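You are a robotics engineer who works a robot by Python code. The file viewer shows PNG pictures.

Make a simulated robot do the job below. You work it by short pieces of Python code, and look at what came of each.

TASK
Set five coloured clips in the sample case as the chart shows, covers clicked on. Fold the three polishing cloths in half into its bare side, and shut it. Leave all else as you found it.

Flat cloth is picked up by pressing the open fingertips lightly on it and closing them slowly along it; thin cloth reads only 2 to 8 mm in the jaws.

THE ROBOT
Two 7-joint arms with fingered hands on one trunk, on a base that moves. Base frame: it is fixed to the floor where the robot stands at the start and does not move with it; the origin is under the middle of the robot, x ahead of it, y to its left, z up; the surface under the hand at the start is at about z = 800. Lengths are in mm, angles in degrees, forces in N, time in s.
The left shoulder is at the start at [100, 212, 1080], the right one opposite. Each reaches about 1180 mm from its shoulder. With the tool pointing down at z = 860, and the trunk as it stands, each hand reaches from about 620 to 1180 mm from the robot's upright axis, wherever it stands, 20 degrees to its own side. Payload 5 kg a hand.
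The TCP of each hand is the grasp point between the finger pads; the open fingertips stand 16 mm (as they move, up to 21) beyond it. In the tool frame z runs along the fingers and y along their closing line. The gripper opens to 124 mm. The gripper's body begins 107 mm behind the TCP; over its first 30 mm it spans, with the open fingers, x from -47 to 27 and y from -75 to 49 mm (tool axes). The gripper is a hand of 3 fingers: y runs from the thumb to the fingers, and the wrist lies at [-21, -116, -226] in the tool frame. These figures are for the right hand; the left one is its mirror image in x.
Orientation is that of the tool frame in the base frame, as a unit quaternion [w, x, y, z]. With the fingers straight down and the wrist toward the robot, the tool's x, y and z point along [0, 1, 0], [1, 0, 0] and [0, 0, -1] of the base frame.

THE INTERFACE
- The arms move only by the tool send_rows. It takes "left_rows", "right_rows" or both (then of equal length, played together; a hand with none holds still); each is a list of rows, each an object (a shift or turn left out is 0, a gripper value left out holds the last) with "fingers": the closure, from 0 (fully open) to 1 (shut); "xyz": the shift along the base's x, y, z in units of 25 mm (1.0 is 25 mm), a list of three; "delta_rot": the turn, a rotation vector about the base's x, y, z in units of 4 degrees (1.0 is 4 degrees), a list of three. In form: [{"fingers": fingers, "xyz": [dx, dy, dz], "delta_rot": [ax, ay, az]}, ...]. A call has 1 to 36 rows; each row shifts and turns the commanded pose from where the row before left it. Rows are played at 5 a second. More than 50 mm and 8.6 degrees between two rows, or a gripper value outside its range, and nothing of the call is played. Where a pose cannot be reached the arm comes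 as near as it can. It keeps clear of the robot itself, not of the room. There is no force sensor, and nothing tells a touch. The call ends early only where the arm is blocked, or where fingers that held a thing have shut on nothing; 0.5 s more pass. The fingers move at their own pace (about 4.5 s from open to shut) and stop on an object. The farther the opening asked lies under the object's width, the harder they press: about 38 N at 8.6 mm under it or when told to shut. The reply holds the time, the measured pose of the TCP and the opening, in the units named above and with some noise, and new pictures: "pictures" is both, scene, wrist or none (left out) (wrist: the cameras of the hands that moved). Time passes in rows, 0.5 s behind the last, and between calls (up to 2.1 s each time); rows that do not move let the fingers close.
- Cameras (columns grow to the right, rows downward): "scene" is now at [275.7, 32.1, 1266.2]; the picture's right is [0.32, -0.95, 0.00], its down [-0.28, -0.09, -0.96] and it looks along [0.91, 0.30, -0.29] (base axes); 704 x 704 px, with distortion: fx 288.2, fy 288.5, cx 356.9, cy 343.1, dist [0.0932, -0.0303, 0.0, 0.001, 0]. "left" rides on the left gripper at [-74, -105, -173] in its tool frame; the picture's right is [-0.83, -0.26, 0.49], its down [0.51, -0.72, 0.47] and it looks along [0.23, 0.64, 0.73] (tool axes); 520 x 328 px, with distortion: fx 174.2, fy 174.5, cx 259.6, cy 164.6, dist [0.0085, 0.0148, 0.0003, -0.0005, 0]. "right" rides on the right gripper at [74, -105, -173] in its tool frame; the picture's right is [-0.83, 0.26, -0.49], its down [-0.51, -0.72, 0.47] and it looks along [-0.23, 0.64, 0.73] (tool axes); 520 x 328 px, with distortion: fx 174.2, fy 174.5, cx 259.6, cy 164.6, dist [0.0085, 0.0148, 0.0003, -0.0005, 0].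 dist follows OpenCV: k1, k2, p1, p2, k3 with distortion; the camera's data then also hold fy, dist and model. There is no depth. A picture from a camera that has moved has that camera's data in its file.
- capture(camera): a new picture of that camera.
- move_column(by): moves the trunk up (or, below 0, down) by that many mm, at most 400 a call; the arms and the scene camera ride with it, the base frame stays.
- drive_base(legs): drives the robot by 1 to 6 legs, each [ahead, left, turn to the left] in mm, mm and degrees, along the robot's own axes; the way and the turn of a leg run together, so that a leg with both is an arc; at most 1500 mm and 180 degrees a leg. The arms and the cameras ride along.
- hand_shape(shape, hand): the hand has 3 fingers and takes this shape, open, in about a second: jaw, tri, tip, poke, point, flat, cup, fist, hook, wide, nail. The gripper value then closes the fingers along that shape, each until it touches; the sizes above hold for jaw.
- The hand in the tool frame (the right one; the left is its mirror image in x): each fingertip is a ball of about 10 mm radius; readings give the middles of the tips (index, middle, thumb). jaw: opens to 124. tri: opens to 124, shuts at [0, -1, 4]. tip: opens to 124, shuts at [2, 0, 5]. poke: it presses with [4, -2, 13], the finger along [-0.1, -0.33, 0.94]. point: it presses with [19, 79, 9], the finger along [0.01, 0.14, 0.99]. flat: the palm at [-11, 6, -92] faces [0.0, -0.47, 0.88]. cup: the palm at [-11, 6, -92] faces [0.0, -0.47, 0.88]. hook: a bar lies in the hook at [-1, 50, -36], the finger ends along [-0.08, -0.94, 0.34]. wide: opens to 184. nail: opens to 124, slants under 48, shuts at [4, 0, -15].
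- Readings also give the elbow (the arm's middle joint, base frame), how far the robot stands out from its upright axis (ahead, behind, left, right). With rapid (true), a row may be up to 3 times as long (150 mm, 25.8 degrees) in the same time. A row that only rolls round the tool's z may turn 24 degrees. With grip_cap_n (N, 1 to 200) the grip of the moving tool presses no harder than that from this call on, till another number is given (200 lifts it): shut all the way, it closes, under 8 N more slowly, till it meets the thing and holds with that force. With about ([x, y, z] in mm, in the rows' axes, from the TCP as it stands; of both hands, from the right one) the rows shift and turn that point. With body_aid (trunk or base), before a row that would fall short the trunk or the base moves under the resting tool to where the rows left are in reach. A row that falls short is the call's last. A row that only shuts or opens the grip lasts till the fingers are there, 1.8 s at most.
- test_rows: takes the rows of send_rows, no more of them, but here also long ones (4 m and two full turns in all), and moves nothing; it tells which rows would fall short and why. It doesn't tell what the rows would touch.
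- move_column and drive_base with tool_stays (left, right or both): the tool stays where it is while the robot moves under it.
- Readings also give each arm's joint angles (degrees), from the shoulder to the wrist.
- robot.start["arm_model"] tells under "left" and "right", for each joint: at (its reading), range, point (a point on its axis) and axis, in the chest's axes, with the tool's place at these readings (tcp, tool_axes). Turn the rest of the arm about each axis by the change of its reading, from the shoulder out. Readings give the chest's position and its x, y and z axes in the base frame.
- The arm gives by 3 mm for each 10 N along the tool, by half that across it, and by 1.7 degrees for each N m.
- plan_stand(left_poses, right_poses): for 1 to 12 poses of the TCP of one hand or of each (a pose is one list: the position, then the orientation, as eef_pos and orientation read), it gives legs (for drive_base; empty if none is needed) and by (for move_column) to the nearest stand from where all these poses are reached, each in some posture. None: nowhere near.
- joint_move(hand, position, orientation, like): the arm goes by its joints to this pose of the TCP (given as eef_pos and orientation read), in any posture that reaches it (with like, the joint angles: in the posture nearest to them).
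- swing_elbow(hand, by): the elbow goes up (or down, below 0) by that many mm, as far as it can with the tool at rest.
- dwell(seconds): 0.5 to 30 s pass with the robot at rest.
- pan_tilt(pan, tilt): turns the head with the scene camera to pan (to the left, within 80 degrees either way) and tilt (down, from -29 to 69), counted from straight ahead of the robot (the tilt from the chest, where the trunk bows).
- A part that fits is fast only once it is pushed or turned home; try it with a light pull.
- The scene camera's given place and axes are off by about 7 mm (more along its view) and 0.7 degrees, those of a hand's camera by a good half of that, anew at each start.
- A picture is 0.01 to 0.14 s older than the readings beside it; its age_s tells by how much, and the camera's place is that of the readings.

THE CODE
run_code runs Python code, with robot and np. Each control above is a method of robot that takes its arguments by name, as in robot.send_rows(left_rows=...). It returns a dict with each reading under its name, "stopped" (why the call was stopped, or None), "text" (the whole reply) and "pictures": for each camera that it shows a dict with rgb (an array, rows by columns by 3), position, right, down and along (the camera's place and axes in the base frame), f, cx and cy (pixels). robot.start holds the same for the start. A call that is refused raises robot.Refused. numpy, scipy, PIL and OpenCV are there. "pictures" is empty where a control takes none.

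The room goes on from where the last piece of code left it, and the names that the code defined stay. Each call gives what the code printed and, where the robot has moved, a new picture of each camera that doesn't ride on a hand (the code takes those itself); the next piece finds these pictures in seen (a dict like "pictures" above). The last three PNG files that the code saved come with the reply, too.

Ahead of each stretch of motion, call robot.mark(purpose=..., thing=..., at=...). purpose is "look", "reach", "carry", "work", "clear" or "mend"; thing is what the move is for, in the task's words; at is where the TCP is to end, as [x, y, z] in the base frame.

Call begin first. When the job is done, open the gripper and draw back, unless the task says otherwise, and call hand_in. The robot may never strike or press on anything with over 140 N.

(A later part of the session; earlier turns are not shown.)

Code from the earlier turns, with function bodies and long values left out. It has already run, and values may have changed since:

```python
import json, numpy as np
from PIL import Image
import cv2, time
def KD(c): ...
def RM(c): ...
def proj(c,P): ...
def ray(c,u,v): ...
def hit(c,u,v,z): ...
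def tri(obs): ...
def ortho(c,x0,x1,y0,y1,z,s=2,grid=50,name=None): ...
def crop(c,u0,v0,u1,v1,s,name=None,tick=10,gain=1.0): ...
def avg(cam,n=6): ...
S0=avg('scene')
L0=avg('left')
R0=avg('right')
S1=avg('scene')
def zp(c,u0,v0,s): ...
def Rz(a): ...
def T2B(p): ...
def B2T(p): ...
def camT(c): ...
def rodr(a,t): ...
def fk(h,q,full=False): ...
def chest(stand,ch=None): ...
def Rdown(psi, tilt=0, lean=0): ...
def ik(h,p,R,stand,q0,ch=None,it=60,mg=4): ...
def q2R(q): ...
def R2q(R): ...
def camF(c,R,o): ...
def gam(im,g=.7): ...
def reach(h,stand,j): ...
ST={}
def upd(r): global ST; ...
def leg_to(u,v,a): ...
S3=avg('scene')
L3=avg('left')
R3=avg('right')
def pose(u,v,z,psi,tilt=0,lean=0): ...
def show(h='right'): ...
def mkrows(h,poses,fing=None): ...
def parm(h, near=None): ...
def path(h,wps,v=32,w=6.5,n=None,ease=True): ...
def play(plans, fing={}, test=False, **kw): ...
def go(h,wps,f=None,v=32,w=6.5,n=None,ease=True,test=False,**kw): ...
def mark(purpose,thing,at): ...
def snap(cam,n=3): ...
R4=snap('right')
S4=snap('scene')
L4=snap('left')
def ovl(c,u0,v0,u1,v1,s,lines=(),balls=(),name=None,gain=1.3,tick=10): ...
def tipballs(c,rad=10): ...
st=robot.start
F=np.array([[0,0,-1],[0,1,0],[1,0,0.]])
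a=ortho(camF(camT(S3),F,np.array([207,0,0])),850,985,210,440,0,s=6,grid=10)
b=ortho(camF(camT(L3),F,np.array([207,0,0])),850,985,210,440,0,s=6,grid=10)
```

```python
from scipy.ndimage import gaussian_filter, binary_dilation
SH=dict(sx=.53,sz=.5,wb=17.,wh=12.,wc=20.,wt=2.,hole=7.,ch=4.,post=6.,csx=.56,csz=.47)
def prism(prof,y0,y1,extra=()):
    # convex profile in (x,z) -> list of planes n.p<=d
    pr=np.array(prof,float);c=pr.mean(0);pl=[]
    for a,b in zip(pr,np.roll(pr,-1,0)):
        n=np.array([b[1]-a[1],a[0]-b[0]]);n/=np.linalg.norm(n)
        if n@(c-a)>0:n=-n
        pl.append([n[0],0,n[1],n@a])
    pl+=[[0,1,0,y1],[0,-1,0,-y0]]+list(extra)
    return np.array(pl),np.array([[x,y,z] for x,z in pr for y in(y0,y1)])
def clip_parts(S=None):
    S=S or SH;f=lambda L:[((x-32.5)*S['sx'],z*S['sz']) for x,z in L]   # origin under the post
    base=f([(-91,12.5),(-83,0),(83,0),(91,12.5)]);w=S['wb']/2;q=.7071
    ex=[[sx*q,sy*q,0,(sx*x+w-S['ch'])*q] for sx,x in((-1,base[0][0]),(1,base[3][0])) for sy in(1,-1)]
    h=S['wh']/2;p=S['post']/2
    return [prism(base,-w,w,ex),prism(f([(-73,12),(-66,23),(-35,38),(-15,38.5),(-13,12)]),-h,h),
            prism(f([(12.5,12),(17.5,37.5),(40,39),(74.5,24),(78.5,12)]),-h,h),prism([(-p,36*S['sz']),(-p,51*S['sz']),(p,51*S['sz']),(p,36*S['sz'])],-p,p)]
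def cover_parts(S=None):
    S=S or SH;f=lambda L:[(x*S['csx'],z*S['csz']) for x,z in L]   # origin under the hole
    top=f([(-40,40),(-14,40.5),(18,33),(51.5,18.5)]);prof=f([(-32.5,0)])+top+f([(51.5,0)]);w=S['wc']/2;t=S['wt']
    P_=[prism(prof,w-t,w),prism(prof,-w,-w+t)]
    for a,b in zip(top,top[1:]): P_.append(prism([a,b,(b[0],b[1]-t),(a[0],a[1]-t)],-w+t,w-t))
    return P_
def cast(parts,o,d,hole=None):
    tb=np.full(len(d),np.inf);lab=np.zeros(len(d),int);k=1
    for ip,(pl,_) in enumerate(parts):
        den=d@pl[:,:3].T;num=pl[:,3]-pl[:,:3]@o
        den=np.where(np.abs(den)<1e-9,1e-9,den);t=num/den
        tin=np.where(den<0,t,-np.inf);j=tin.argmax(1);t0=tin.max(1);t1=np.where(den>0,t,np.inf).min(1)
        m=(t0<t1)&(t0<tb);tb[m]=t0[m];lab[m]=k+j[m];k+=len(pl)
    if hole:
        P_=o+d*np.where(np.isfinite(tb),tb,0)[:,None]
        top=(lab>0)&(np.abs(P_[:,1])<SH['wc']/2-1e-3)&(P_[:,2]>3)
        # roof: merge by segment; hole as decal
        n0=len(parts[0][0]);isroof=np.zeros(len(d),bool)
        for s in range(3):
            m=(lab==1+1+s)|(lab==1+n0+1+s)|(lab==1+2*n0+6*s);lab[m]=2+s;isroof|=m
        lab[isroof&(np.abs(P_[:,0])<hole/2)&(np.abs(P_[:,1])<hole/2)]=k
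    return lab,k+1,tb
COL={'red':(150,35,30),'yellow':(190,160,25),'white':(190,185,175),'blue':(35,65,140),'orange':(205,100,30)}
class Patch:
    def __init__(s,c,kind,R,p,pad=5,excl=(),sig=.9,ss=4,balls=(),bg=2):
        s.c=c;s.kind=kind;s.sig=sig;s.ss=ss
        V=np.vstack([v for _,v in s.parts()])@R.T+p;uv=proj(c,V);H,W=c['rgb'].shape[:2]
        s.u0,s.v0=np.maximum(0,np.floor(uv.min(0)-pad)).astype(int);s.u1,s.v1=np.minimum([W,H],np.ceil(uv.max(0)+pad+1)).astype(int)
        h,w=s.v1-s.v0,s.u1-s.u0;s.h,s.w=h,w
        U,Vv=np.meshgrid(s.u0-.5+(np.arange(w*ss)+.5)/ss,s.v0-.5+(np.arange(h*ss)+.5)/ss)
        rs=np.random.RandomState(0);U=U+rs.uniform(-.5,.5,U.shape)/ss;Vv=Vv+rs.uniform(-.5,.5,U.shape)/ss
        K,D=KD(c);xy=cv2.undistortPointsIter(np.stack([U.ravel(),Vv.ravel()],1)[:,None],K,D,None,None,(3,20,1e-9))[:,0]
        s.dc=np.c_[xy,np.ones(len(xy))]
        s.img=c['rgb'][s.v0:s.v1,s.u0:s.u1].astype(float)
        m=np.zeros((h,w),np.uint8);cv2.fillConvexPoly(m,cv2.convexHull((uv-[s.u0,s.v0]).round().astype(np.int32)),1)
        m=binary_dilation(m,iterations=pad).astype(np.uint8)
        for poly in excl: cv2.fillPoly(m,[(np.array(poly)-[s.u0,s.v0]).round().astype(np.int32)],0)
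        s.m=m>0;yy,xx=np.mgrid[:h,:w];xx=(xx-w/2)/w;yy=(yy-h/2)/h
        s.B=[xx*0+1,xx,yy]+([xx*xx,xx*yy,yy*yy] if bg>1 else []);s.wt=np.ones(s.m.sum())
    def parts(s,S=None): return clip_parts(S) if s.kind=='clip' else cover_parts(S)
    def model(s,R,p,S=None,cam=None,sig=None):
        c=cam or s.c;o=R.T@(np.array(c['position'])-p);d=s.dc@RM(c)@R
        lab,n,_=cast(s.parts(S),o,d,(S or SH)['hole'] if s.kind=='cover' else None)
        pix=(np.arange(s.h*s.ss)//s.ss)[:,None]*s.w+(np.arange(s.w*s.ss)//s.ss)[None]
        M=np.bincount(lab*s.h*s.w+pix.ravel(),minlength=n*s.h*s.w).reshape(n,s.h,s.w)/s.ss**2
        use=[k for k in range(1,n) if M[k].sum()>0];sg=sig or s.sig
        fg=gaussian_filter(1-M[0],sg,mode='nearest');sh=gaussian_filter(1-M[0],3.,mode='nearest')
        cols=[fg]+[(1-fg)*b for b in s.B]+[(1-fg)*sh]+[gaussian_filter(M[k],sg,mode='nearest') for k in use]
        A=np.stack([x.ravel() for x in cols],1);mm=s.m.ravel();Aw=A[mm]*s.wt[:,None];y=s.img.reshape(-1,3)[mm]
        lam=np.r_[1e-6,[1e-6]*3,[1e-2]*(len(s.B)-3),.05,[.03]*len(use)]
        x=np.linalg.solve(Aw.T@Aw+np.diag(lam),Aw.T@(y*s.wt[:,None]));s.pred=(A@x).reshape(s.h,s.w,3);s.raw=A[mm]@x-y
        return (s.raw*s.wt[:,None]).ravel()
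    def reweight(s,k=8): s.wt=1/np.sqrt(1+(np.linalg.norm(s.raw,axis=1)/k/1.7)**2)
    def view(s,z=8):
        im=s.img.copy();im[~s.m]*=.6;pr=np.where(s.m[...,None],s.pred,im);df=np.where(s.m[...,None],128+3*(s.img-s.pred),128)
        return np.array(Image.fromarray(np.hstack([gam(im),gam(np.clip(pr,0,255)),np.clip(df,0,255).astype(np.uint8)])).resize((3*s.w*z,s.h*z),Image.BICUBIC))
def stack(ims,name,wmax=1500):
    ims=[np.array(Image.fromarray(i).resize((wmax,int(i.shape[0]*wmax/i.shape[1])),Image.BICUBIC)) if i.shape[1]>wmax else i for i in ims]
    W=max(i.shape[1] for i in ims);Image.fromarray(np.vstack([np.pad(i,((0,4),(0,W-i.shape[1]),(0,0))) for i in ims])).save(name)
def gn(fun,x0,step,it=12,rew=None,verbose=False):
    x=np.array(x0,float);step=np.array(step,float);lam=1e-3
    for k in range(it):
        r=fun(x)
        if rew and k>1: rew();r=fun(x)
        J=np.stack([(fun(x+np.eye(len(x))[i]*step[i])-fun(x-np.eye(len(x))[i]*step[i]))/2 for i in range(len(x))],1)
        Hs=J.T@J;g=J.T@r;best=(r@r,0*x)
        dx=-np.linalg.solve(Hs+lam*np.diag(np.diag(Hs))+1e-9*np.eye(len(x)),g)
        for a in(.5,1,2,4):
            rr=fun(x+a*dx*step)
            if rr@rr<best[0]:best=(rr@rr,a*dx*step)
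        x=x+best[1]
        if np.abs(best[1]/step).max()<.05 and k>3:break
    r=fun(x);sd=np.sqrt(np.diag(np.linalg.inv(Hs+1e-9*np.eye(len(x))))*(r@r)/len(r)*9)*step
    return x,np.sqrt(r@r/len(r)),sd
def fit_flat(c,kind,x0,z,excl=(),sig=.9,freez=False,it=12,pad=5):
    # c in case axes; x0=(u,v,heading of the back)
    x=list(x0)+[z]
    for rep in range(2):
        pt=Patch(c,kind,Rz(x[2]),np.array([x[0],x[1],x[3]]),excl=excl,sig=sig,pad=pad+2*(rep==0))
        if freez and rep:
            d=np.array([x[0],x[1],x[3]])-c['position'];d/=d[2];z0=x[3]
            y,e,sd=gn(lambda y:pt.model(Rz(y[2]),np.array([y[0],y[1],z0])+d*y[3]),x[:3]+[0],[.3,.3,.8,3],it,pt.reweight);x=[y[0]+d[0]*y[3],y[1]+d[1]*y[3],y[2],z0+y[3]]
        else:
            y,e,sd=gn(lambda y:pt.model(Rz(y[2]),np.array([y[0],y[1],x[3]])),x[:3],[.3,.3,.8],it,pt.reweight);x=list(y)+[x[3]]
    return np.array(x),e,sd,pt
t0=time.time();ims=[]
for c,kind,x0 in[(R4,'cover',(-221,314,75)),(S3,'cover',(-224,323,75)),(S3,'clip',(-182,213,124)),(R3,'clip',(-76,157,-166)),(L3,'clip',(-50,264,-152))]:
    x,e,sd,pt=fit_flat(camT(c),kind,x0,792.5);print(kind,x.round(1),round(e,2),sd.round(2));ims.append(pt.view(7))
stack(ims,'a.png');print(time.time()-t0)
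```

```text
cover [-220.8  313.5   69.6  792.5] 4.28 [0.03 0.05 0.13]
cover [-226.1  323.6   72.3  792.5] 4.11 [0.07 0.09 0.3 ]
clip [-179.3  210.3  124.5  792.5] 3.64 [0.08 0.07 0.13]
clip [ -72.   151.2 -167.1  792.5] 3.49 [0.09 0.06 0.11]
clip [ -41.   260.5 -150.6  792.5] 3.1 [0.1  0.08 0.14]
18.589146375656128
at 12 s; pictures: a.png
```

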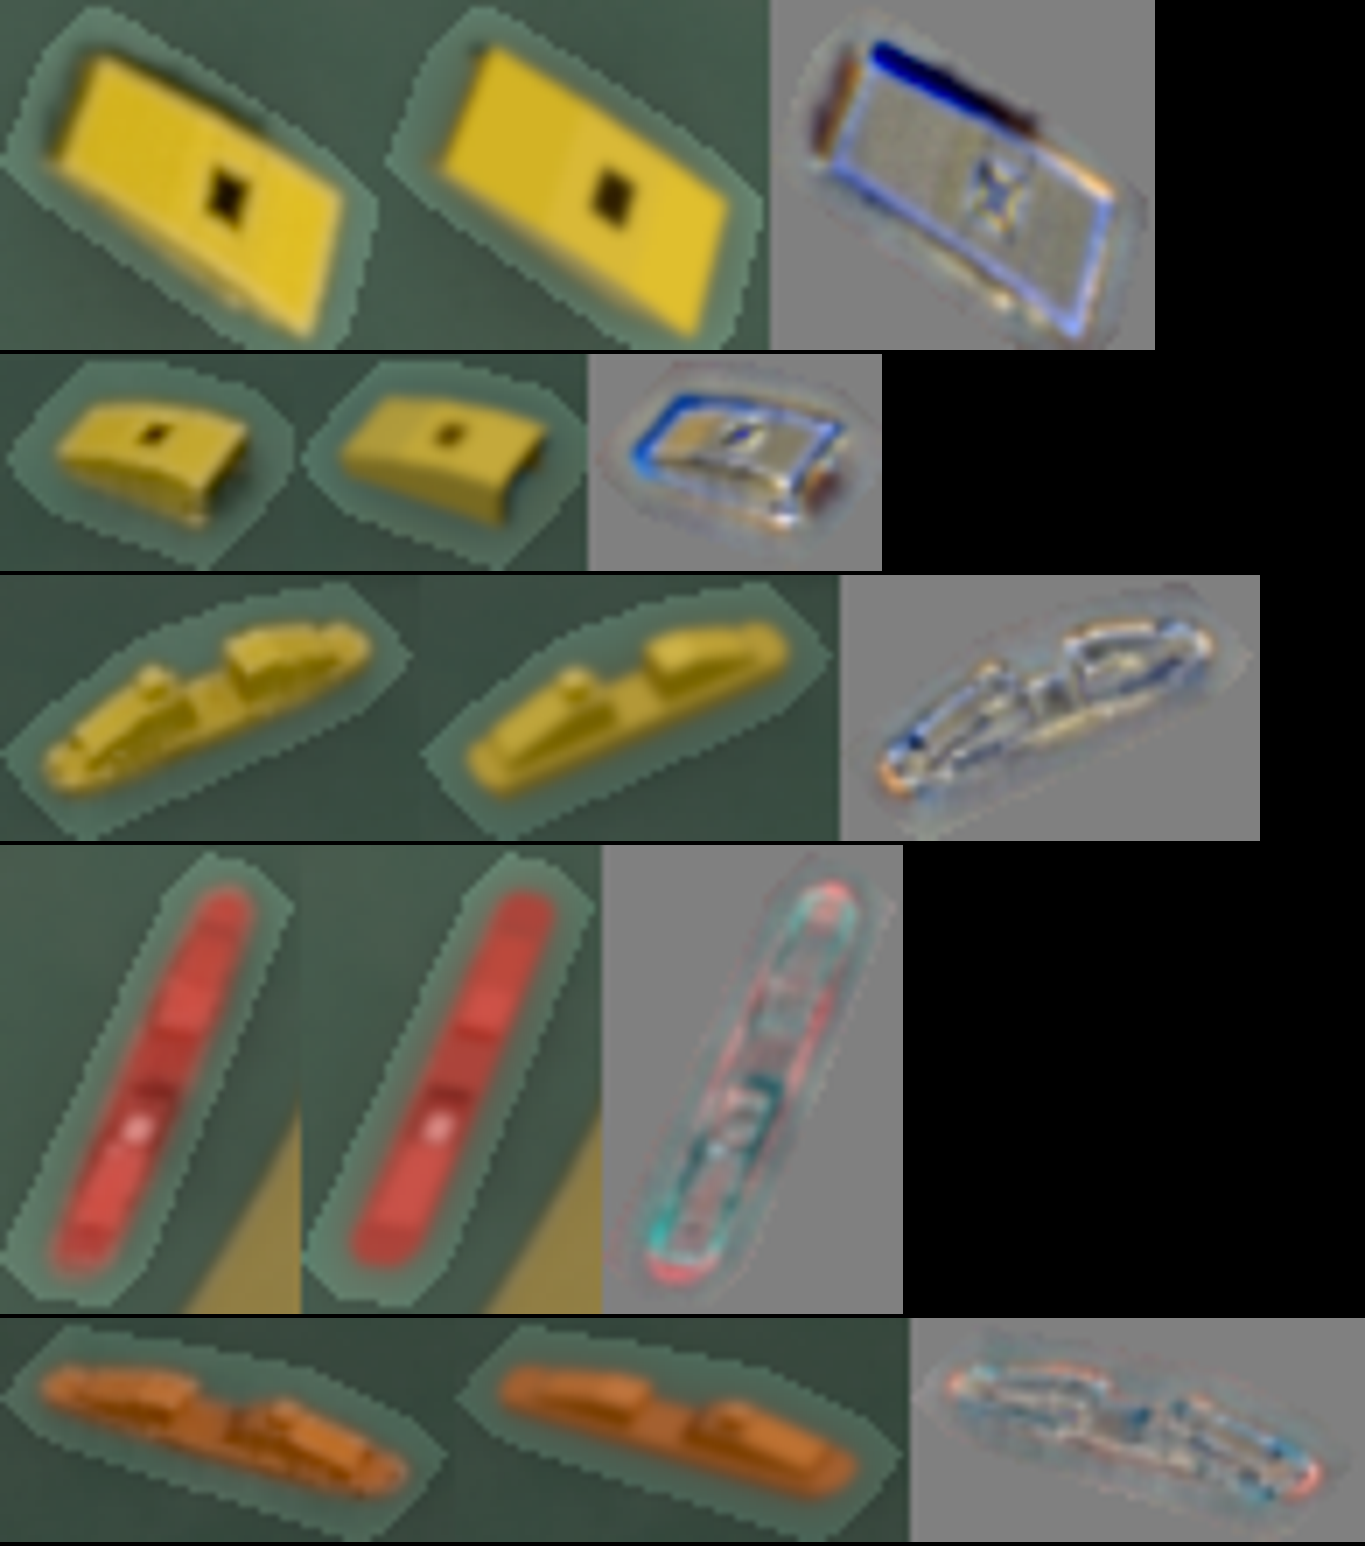

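```python
SH.update(wc=19.,wl=24.,hl=8.,wm=19.,wb=16.,we=9.,ch=6.,xf=-22.4,xb=28.,xfb=-18.,hf=19.,hb=8.5,hm=15.5,L0=-66.,L1=32.,tb=6.,hp=25.5,dxh=0.)
def clip_parts(S=None):
    S=S or SH;f=lambda L:[((x-32.5)*S['sx']+S['dxh'],z*S['sz']) for x,z in L]
    a,b=S['L0'],S['L1'];base=[(a,S['tb']),(a+4.2,0),(b-4.2,0),(b,S['tb'])];ex=[]
    pl=[(a,S['we']/2),(a+S['ch'],S['wb']/2),((a+b)/2,max(S['wm'],S['wb']+.01)/2),(b-S['ch'],S['wb']/2),(b,S['we']/2)]
    for (x0,y0),(x1,y1) in zip(pl,pl[1:]):
        n=np.array([-(y1-y0),x1-x0]);n/=np.linalg.norm(n)
        for sy in(1,-1): ex.append([n[0],sy*n[1],0,n@[x0,y0]])
    h=S['wh']/2;p=S['post']/2;w=S['wm']/2+.5
    return [prism(base,-w,w,ex),prism(f([(-73,10),(-66,23),(-35,38),(-15,38.5),(-13,10)]),-h,h),
            prism(f([(12.5,10),(17.5,37.5),(40,39),(74.5,24),(78.5,10)]),-h,h),prism([(-p,36*S['sz']),(-p,S['hp']),(p,S['hp']),(p,36*S['sz'])],-p,p)]
def cover_parts(S=None):
    S=S or SH;top=[(S['xf'],S['hf']),(-7.8,S['hf']+.2),(10,S['hm']),(S['xb'],S['hb'])];prof=[(S['xfb'],0)]+top+[(S['xb'],0)];w=S['wc']/2;t=S['wt']
    P_=[prism(prof,w-t,w),prism(prof,-w,-w+t)]
    for a,b in zip(top,top[1:]): P_.append(prism([a,b,(b[0],b[1]-t),(a[0],a[1]-t)],-w+t,w-t))
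    n=np.array([S['hl'],S['wl']/2-w]);n/=np.linalg.norm(n);d=n[0]*S['wl']/2
    P_.append(prism(prof,w-t,S['wl']/2+.1,[[0,n[0],n[1],d],[0,-n[0],-n[1],-d+t]]))
    P_.append(prism(prof,-S['wl']/2-.1,-w+t,[[0,-n[0],n[1],d],[0,n[0],-n[1],-d+t]]))
    return P_
YC=np.array([[.299,.587,.114],[-.169,-.331,.5],[.5,-.419,-.081]]);YCi=np.linalg.inv(YC)
SIG={'scene':(.65,1.1),'left':(.7,1.1),'right':(.9,1.3)}
def model(s,R,p,S=None,cam=None,sig=None):
    c=cam or s.c;o=R.T@(np.array(c['position'])-p);d=s.dc@RM(c)@R
    lab,n,_=cast(s.parts(S),o,d,(S or SH)['hole'] if s.kind=='cover' else None)
    pix=(np.arange(s.h*s.ss)//s.ss)[:,None]*s.w+(np.arange(s.w*s.ss)//s.ss)[None]
    M=np.bincount(lab*s.h*s.w+pix.ravel(),minlength=n*s.h*s.w).reshape(n,s.h,s.w)/s.ss**2
    use=[k for k in range(1,n) if M[k].sum()>0];sgs=sig or SIG[s.c['cam']];mm=s.m.ravel();Y=s.img.reshape(-1,3)@YC.T;pr=np.zeros_like(Y)
    sh=gaussian_filter(1-M[0],3.,mode='nearest')
    for sg,ch in zip(sgs,([0],[1,2])):
        G_=gaussian_filter(M[[0]+use],(0,sg,sg),mode='nearest');fg=1-G_[0]
        cols=[fg]+[(1-fg)*b for b in s.B]+[(1-fg)*sh]+list(G_[1:])
        A=np.stack([x.ravel() for x in cols],1);Aw=A[mm]*s.wt[:,None]
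        lam=np.r_[1e-6,[1e-6]*3,[1e-2]*(len(s.B)-3),.05,[.05]*len(use)]
        pr[:,ch]=A@np.linalg.solve(Aw.T@Aw+np.diag(lam),Aw.T@(Y[mm][:,ch]*s.wt[:,None]))
    s.pred=(pr@YCi.T).reshape(s.h,s.w,3);s.raw=(pr-Y)[mm]*[1.5,1,1]
    return (s.raw*s.wt[:,None]).ravel()
Patch.model=model
for c,n in[(S0,'scene'),(S1,'scene'),(S3,'scene'),(L0,'left'),(L3,'left'),(R0,'right'),(R3,'right')]: c['cam']=n
def shape_fit(items,keys,steps,it=6):
    pts=[];X=[]
    for c,kind,x0,z,ex in items:
        x,e,sd,pt=fit_flat(camT(c),kind,x0,z,excl=ex,it=5);pts.append(pt);X.append(x)
    for k in range(it):
        rows=[];res=[];n=len(pts);ns=len(keys)
        f=lambda pt,x,S=None:pt.model(Rz(x[2]),np.array([x[0],x[1],x[3]]),S)
        for i,(pt,x) in enumerate(zip(pts,X)):
            f(pt,x);pt.reweight();r=f(pt,x);J=np.zeros((len(r),3*n+ns))
            for j,st_ in enumerate((.3,.3,.8)):
                dx=np.eye(4)[j]*st_;J[:,3*i+j]=(f(pt,x+dx)-f(pt,x-dx))/2
            for j,(ky,st_) in enumerate(zip(keys,steps)):
                J[:,3*n+j]=(f(pt,x,dict(SH,**{ky:SH[ky]+st_}))-f(pt,x,dict(SH,**{ky:SH[ky]-st_})))/2
            rows.append(J);res.append(r)
        J=np.vstack(rows);r=np.concatenate(res);d=-np.linalg.solve(J.T@J+30*np.eye(J.shape[1]),J.T@r)*1.3;d=np.clip(d,-4,4)
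        for i in range(n): X[i][:3]+=d[3*i:3*i+3]*[.3,.3,.8]
        for j,(ky,st_) in enumerate(zip(keys,steps)): SH[ky]+=d[3*n+j]*st_
    print(np.sqrt((r**2).mean()),{k:round(SH[k],2) for k in keys})
    for pt,x in zip(pts,X): f(pt,x);print(x.round(1))
    return pts,X
t0=time.time()
thumb4=[(244,226),(250,219),(262,216),(275,210),(300,240),(244,245)]
pts,X=shape_fit([(R4,'cover',(-221,314,72),795,()),(S3,'cover',(-226,323,73),792.5,()),(L3,'cover',(-223,321,73),792.5,()),(S3,'cover',(-125,375,-100),792.5,()),(L3,'cover',(45,56,-50),792.5,()),(S3,'cover',(45,56,-50),792.5,()),(R4,'cover',(-122,370,-100),795,[thumb4])],
 ['wc','wl','hl','xf','xb','xfb','hf','hb','hm','hole'],[.4,.4,1,.4,.4,.5,.4,.4,.4,.4],it=8)
stack([p.view(6) for p in pts],'a.png');print(time.time()-t0)
```

```text
2.8123927896028595 {'wc': np.float64(19.38), 'wl': np.float64(21.93), 'hl': np.float64(16.18), 'xf': np.float64(-21.98), 'xb': np.float64(28.06), 'xfb': np.float64(-19.86), 'hf': np.float64(19.23), 'hb': np.float64(6.83), 'hm': np.float64(14.06), 'hole': np.float64(6.47)}
[-220.7  314.9   71.3  795. ]
[-225.7  323.7   70.   792.5]
[-222.7  321.5   72.   792.5]
[-125.1  374.3  -84.3  792.5]
[ 46.1  56.2 -50.2 792.5]
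[ 46.1  59.5 -47.5 792.5]
[-116.4  366.9  -86.9  795. ]
63.45351552963257
at 12 s; pictures: a.png
```

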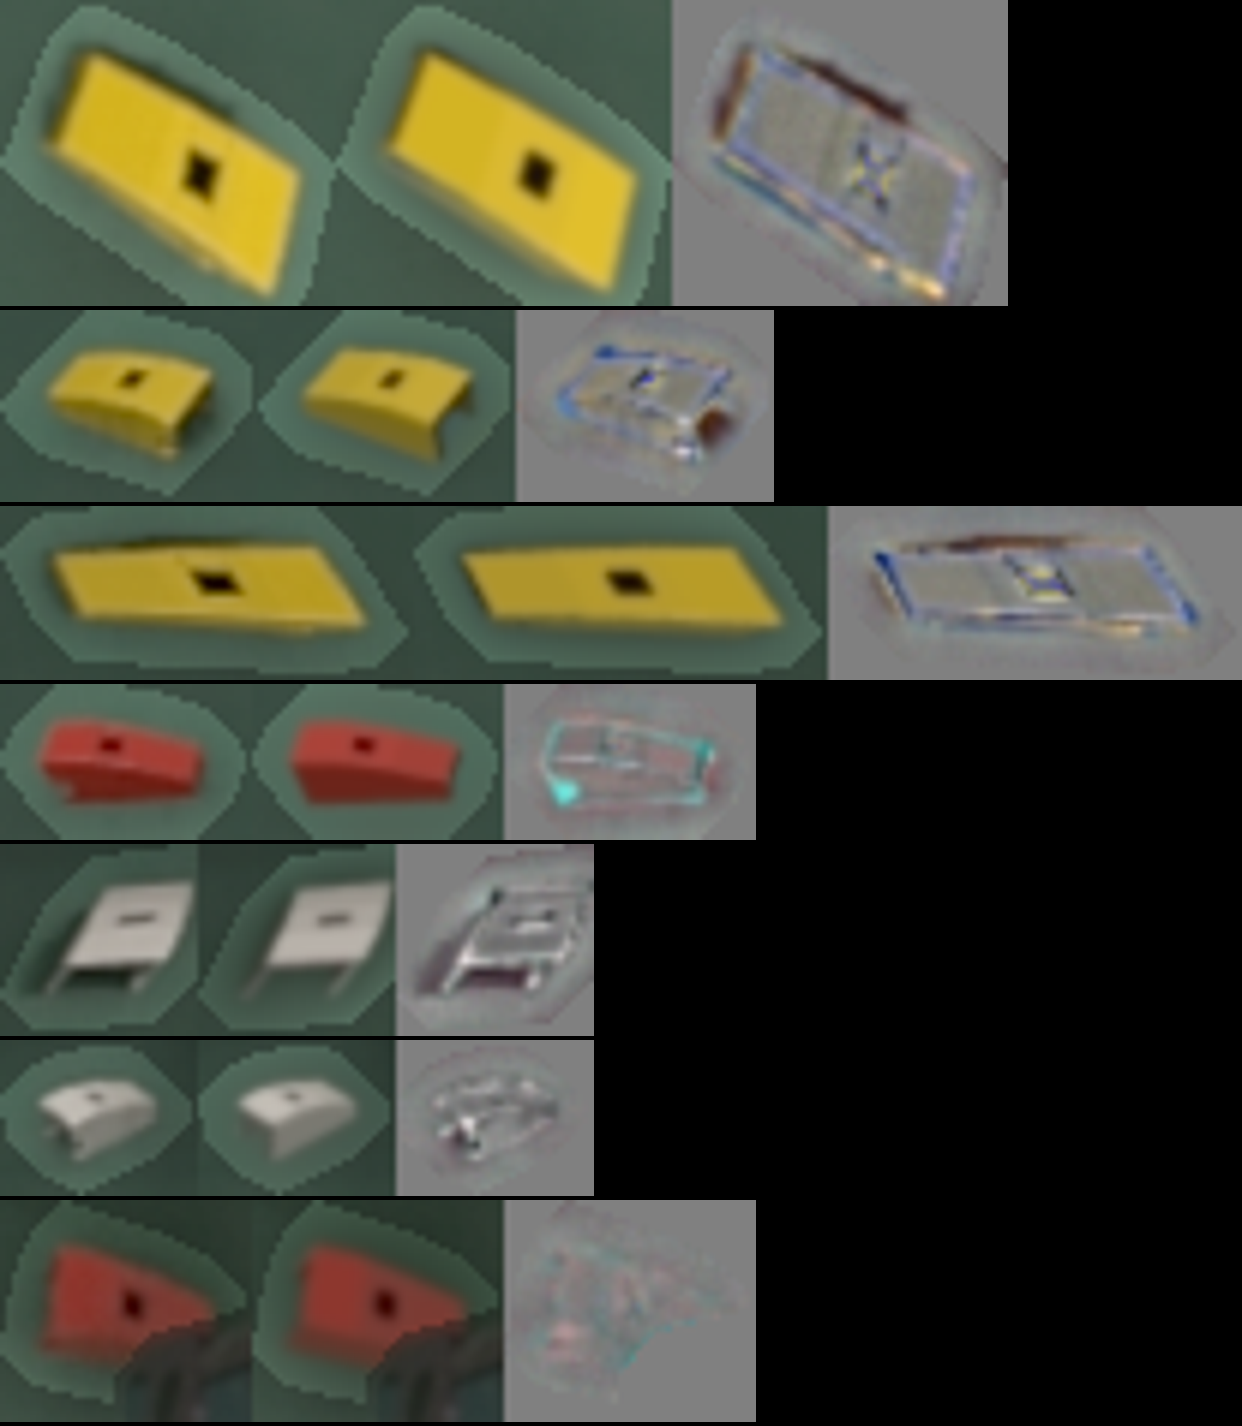

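```python
t0=time.time()
pts,X=shape_fit([(S3,'clip',(-179,210,124),792.5,()),(R3,'clip',(-72,151,-167),792.5,()),(L3,'clip',(-41,260,-150),792.5,()),(R3,'clip',(-41,258,-150),792.5,()),(S3,'clip',(93,298,-96),792.5,()),(R3,'clip',(93,298,-96),792.5,()),(S3,'clip',(-72,155,-167),792.5,())],
 ['sx','sz','wh','post','wm','wb','we','L0','L1','tb','hp','dxh'],[.01,.012,.4,.4,.4,.4,.6,.4,.4,.4,.4,.4],it=7)
stack([p.view(5) for p in pts],'b.png');print(time.time()-t0)
```

```text
2.8190654412280107 {'sx': np.float64(0.53), 'sz': np.float64(0.5), 'wh': np.float64(13.37), 'post': np.float64(6.04), 'wm': np.float64(20.17), 'wb': np.float64(16.68), 'we': np.float64(11.59), 'L0': np.float64(-67.39), 'L1': np.float64(32.18), 'tb': np.float64(5.73), 'hp': np.float64(26.52), 'dxh': np.float64(-0.71)}
[-179.3  210.7  124.7  792.5]
[ -72.2  151.  -167.   792.5]
[ -41.1  260.1 -150.4  792.5]
[ -41.7  257.7 -150.9  792.5]
[ 93.5 297.5 -94.3 792.5]
[ 98.4 292.3 -96.2 792.5]
[ -75.3  157.  -167.   792.5]
51.526856422424316
at 12 s; pictures: b.png
```

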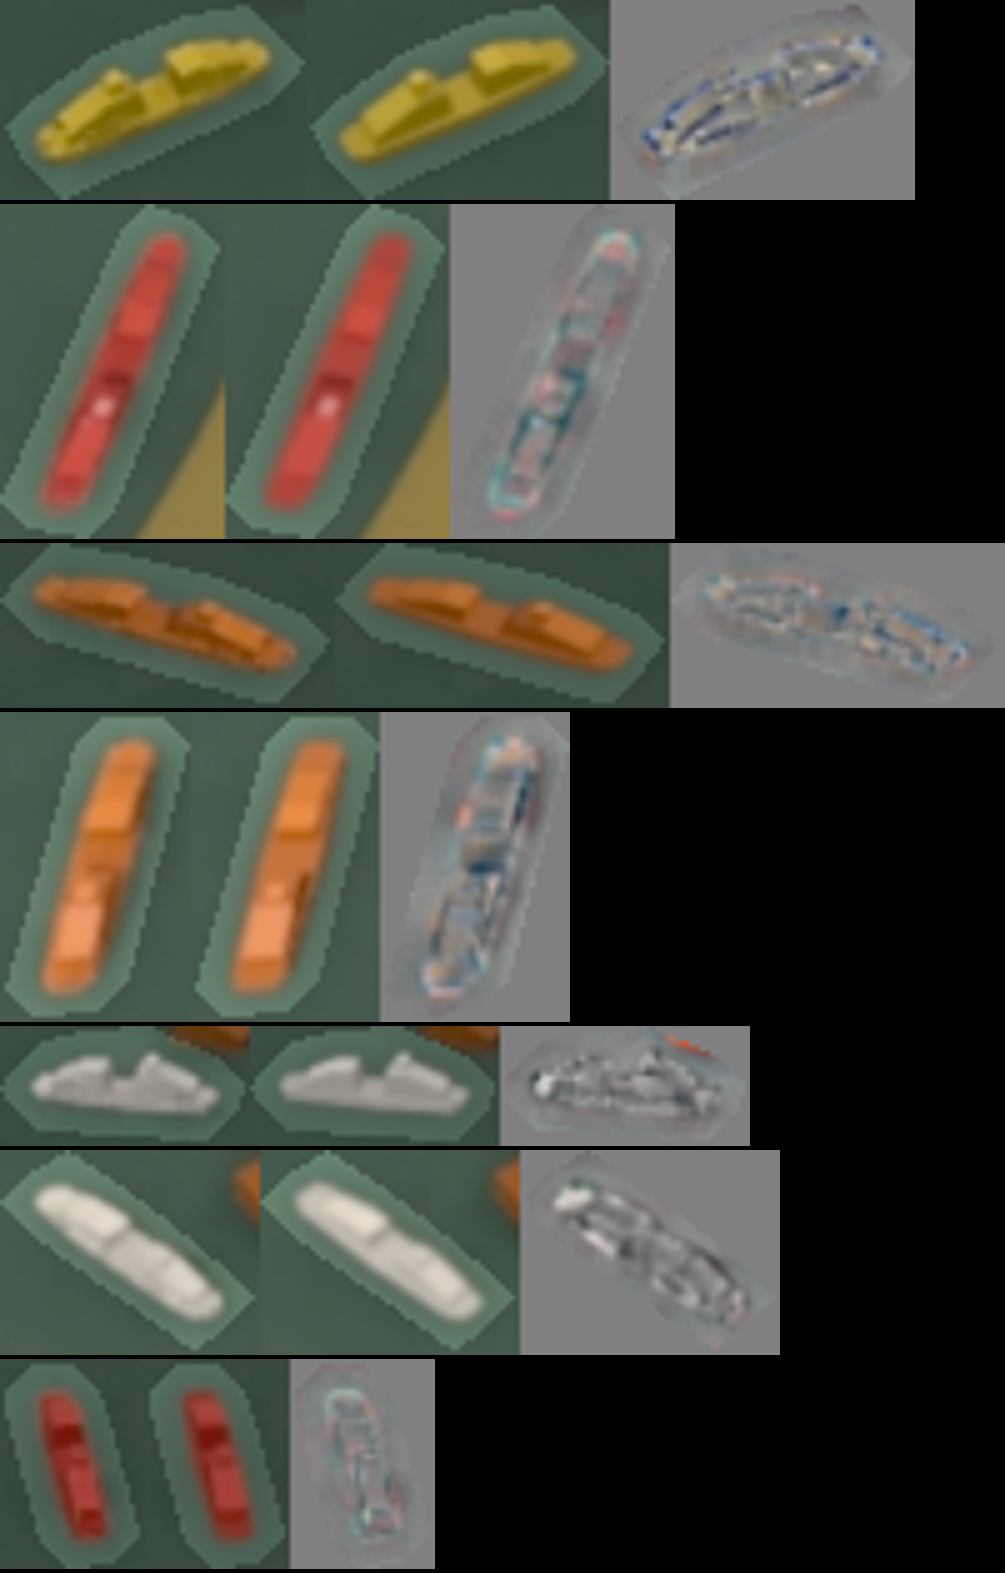

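```python
r=go('right',[(-117.5,371,822,4)],f=0.66,v=20)
R5=snap('right');S5=snap('scene')
ovl(R5,200,150,310,260,11,balls=tipballs(R5),name='a.png',gain=1.6)
ovl(S5,205,305,295,385,12,balls=tipballs(S5),name='b.png',gain=1.6)
```

```text
right at [-117.   370.8  821.2] psi 4.1 meas-cmd [ 0.5 -0.2 -0.8] [-0.2 -0.  -0.1] grip 43.3 [[7.3, 31.3, 5.1], [-15.1, 30.8, 5.3], [0.0, -32.0, 3.1]] q [124.5, 10.2, -92.3, 103.0, 50.5, -89.8, 93.2] t 13.2
at 13 s; pictures: scene, a.png, b.png
```

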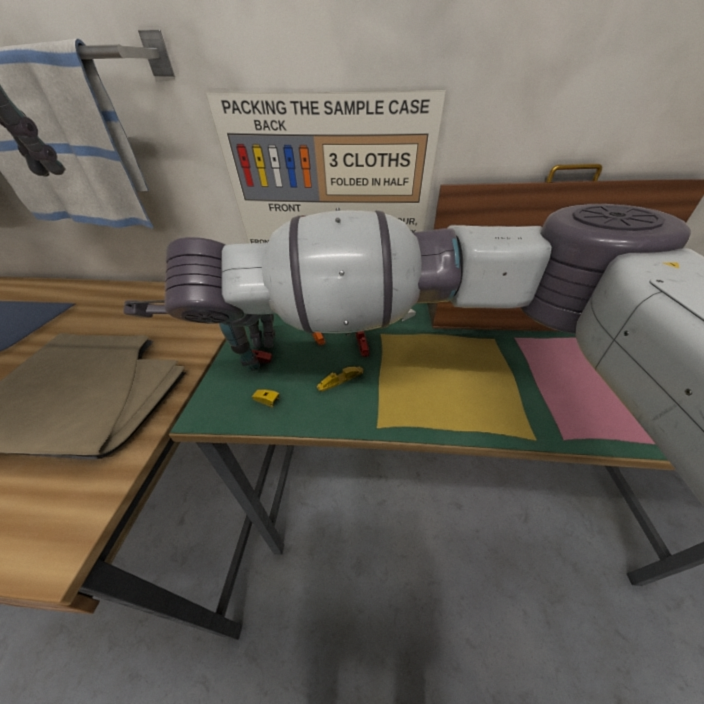

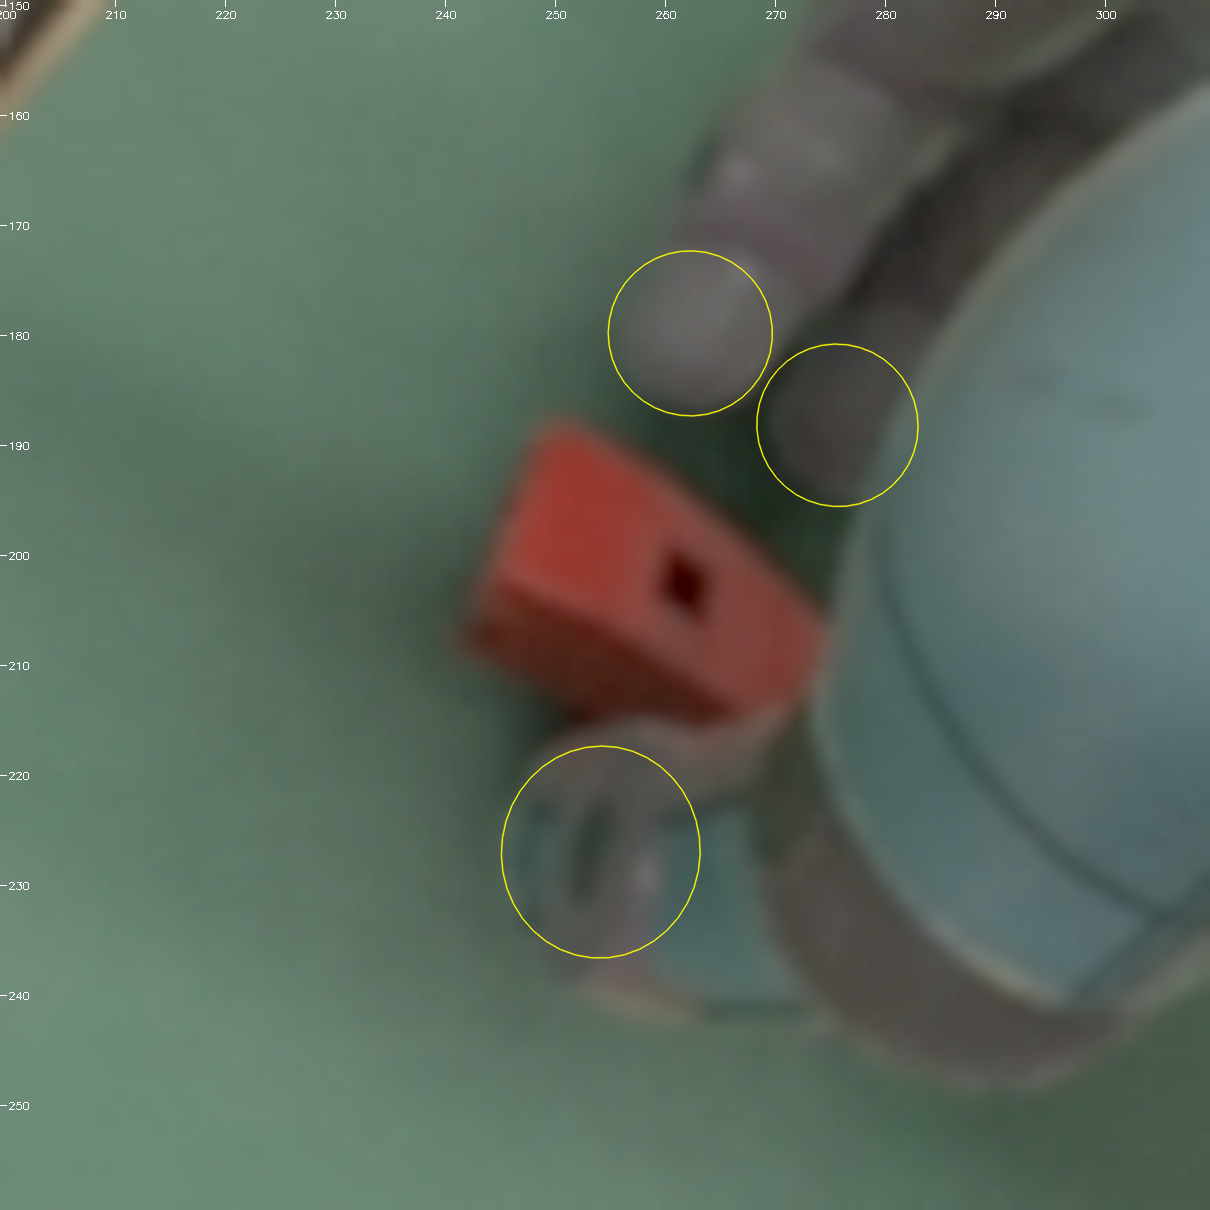

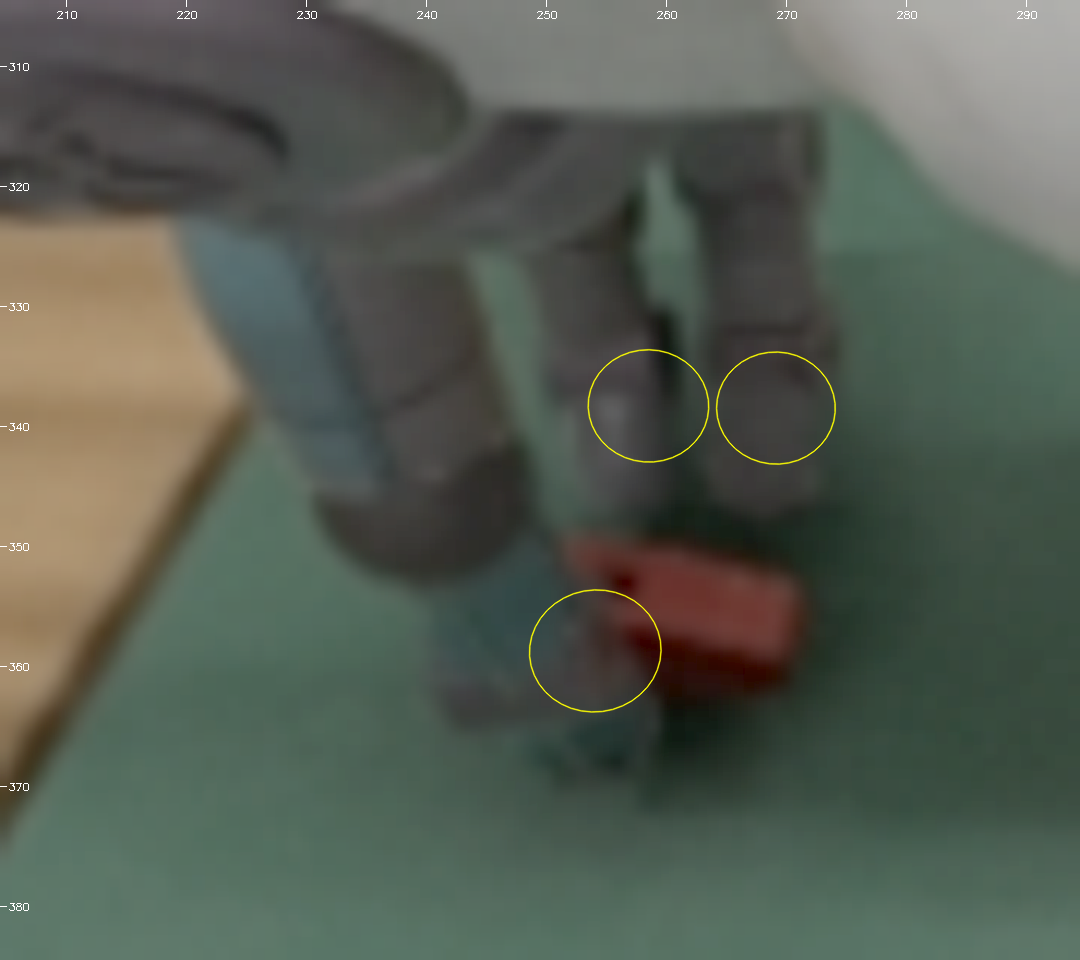

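```python
thumb5=[(246,222),(252,214),(262,214),(271,211),(275,200),(300,200),(300,250),(244,250)]
fing5=[(254,170),(254,184),(260,189),(268,190),(274,198),(290,198),(290,170)]
for z in(792,796,800,804):
    a=fit_flat(camT(R4),'cover',(-117,368,-86),z,excl=[thumb4],it=5);b=fit_flat(camT(R5),'cover',(-117,368,-86),z,excl=[thumb5,fing5],it=5)
    print(z,a[0].round(1),round(a[1],2),b[0].round(1),round(b[1],2))
stack([b[3].view(8)],'c.png')
Image.fromarray(gam(np.hstack([ortho(camT(c),-330,230,250,700,796,s=1.6,grid=50) for c in(R4,R5)]))).save('a.png')
```

```text
792 [-115.3  365.7  -87.1  792. ] 1.66 [-111.9  366.5  -83.2  792. ] 2.32
796 [-116.8  367.4  -86.4  796. ] 1.64 [-114.5  367.9  -82.1  796. ] 2.38
800 [-118.5  369.   -85.9  800. ] 1.63 [-116.9  369.5  -82.1  800. ] 2.46
804 [-120.1  370.7  -86.3  804. ] 1.63 [-119.5  370.9  -81.8  804. ] 2.54
at 13 s; pictures: c.png, a.png
```

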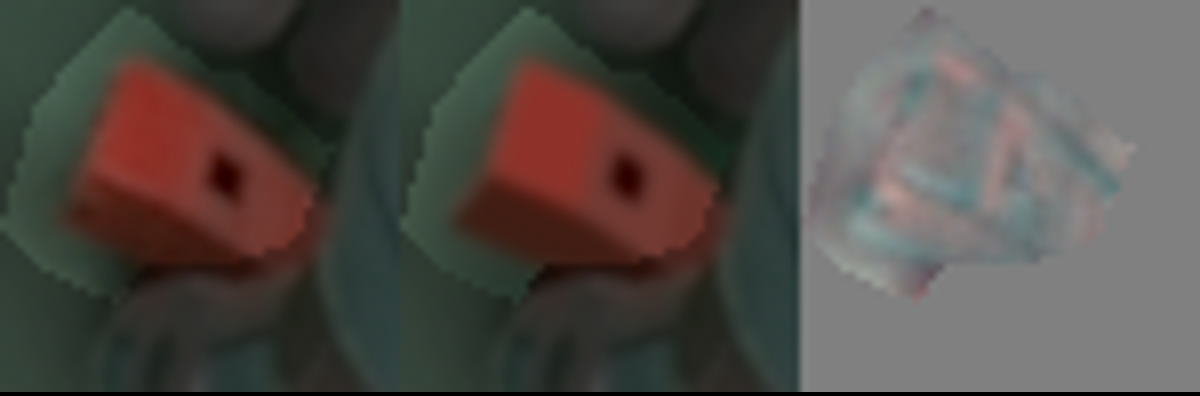

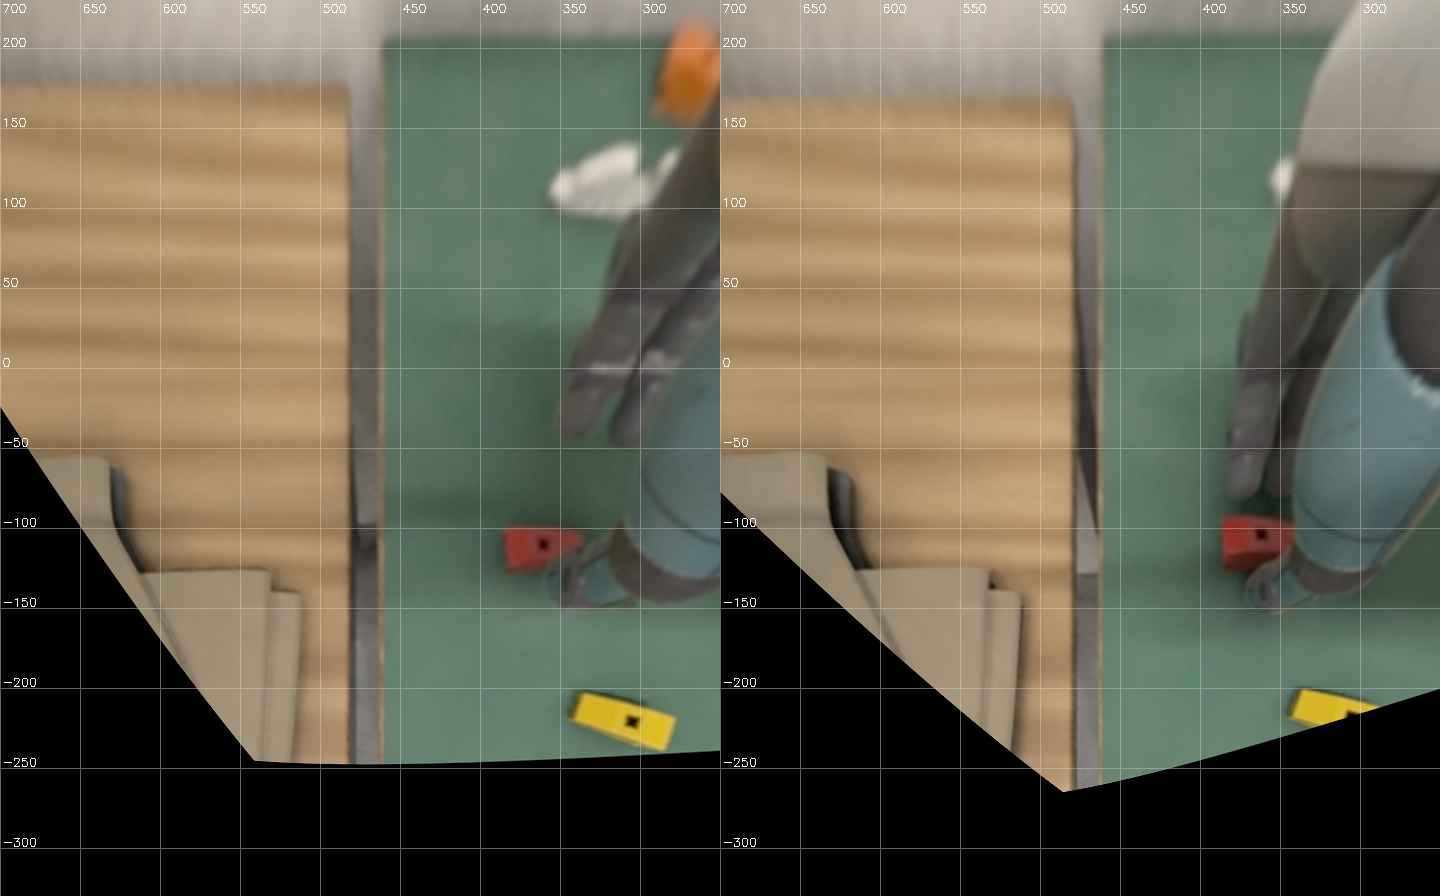

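```python
for z in(815,812,809,806):
    r=go('right',[(-115,371,z,6)],n=1 if z<815 else 2)
    dz=ST['right_eef_pos'][2]-z
    if dz>0.1: break
R6=snap('right');S6=snap('scene')
ovl(R6,200,150,310,260,10,balls=tipballs(R6),name='a.png',gain=1.6)
ovl(S6,205,305,295,385,10,balls=tipballs(S6),name='b.png',gain=1.6)
```

```text
right at [-114.5  370.1  816.6] psi 6.0 meas-cmd [ 0.5 -0.9  1.6] [-0.2 -0.   0. ] grip 43.3 [[7.3, 31.3, 5.1], [-15.1, 30.8, 5.3], [0.8, -32.3, 3.4]] q [124.1, 10.8, -92.5, 103.0, 50.1, -88.2, 91.5] t 14.0
at 14 s; pictures: scene, a.png, b.png
```

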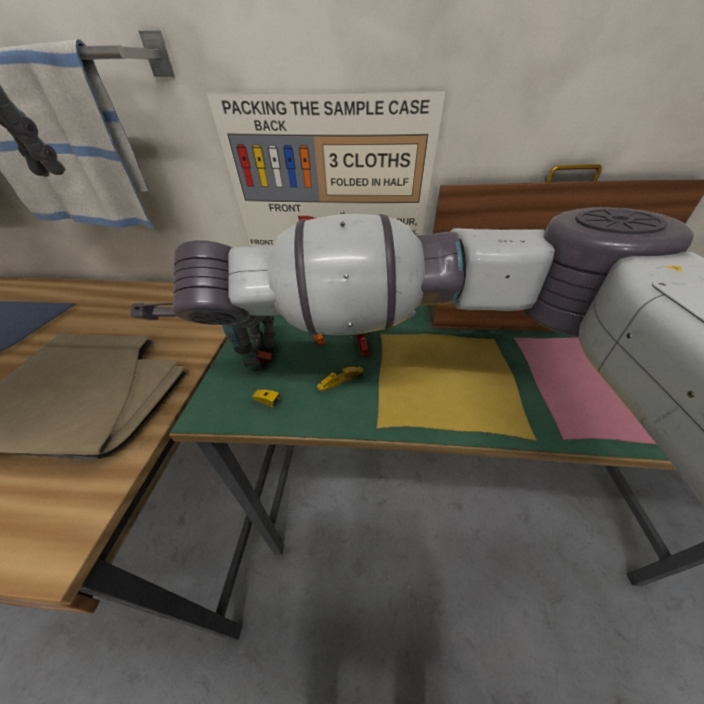

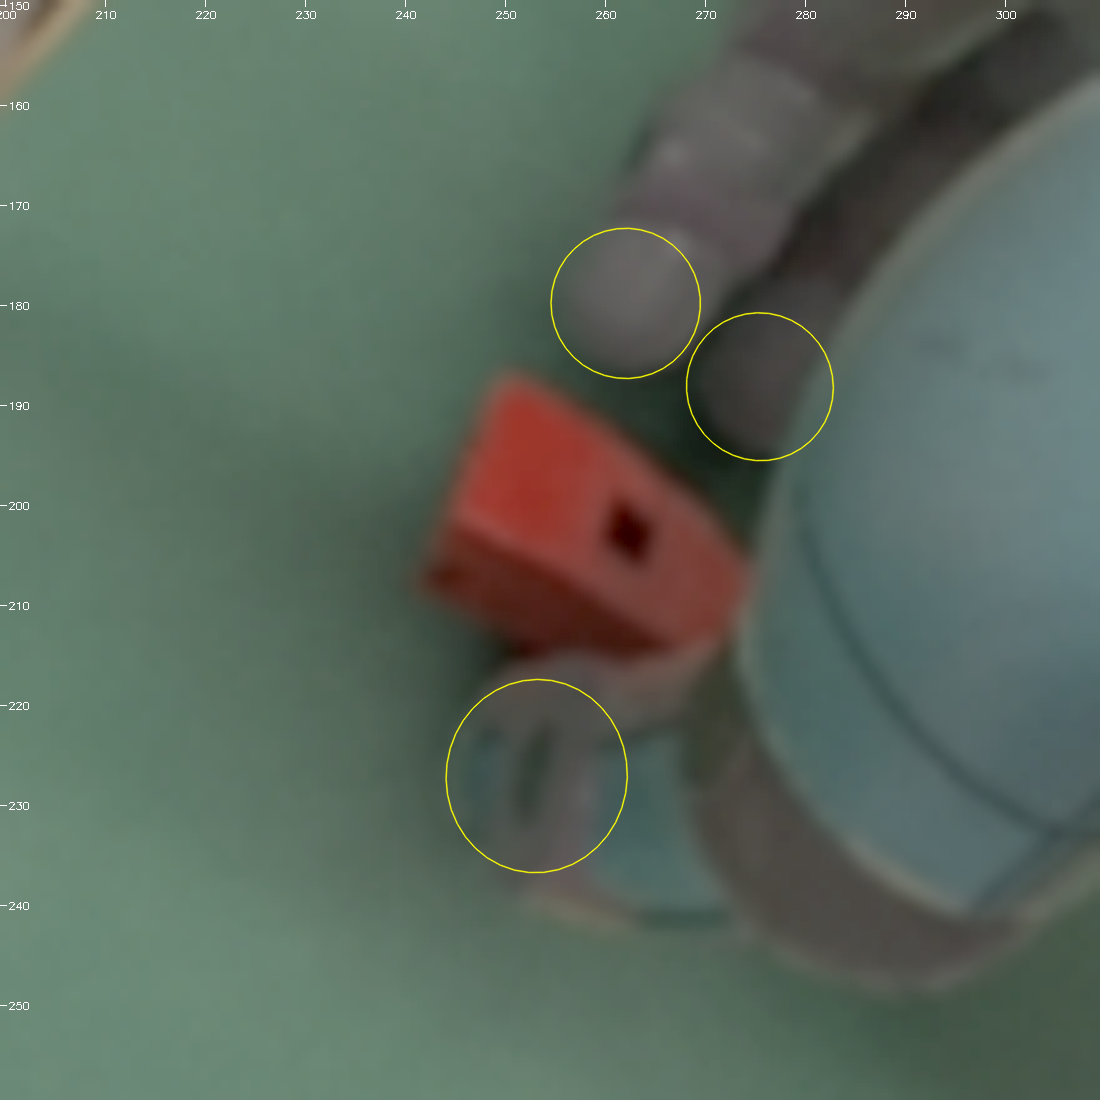

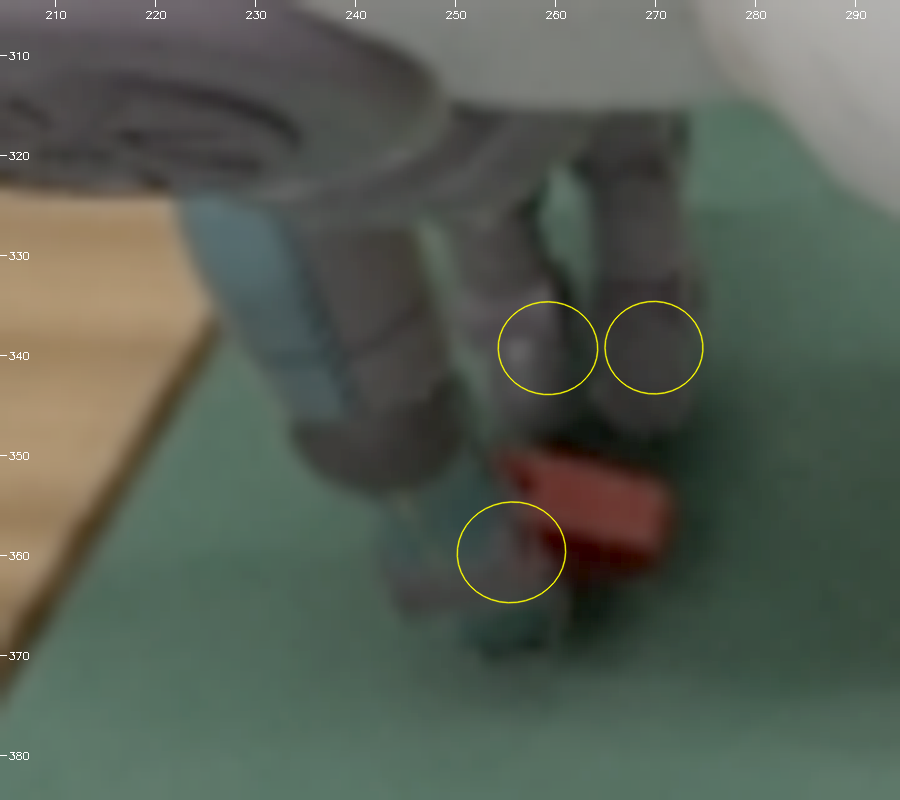

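```python
for off in(3.3,4.3,5.3):
    p,e=tri([(S6,255.8+1,353.3-off),(R6,262.3,202.7)]);print(off,B2T(p).round(1),e,'tool',((p-R6['tp'])@R6['tR']).round(1))
print(robot.capture(camera='right')['pictures']['right']['position'],R6['position'],B2T(R6['position']))
for z in(794,797,800):
    b=fit_flat(camT(R6),'cover',(-115,368,-84),z,excl=[thumb5,fing5],it=5);print(b[0].round(1),b[1])
```

```text
3.3 [-120.4  371.6  817.9] [[0.5, -1.2], [-1.8, 1.4]] tool [ 2.1 -5.7 -1.3]
4.3 [-120.3  371.6  819.4] [[0.4, -0.8], [-1.2, 0.9]] tool [ 2.1 -5.6 -2.8]
5.3 [-120.2  371.7  821. ] [[0.2, -0.4], [-0.5, 0.4]] tool [ 2.2 -5.5 -4.4]
[407.5 844.2 989.8] [407.5 844.2 989.8] [-226.54054339  433.09822466  989.8       ]
[-112.8  367.2  -83.1  794. ] 2.545325519917289
[-114.8  368.2  -83.2  797. ] 2.5514357910077528
[-116.8  369.4  -81.8  800. ] 2.582948963867391
at 14 s; pictures: none, as the robot has not moved
```

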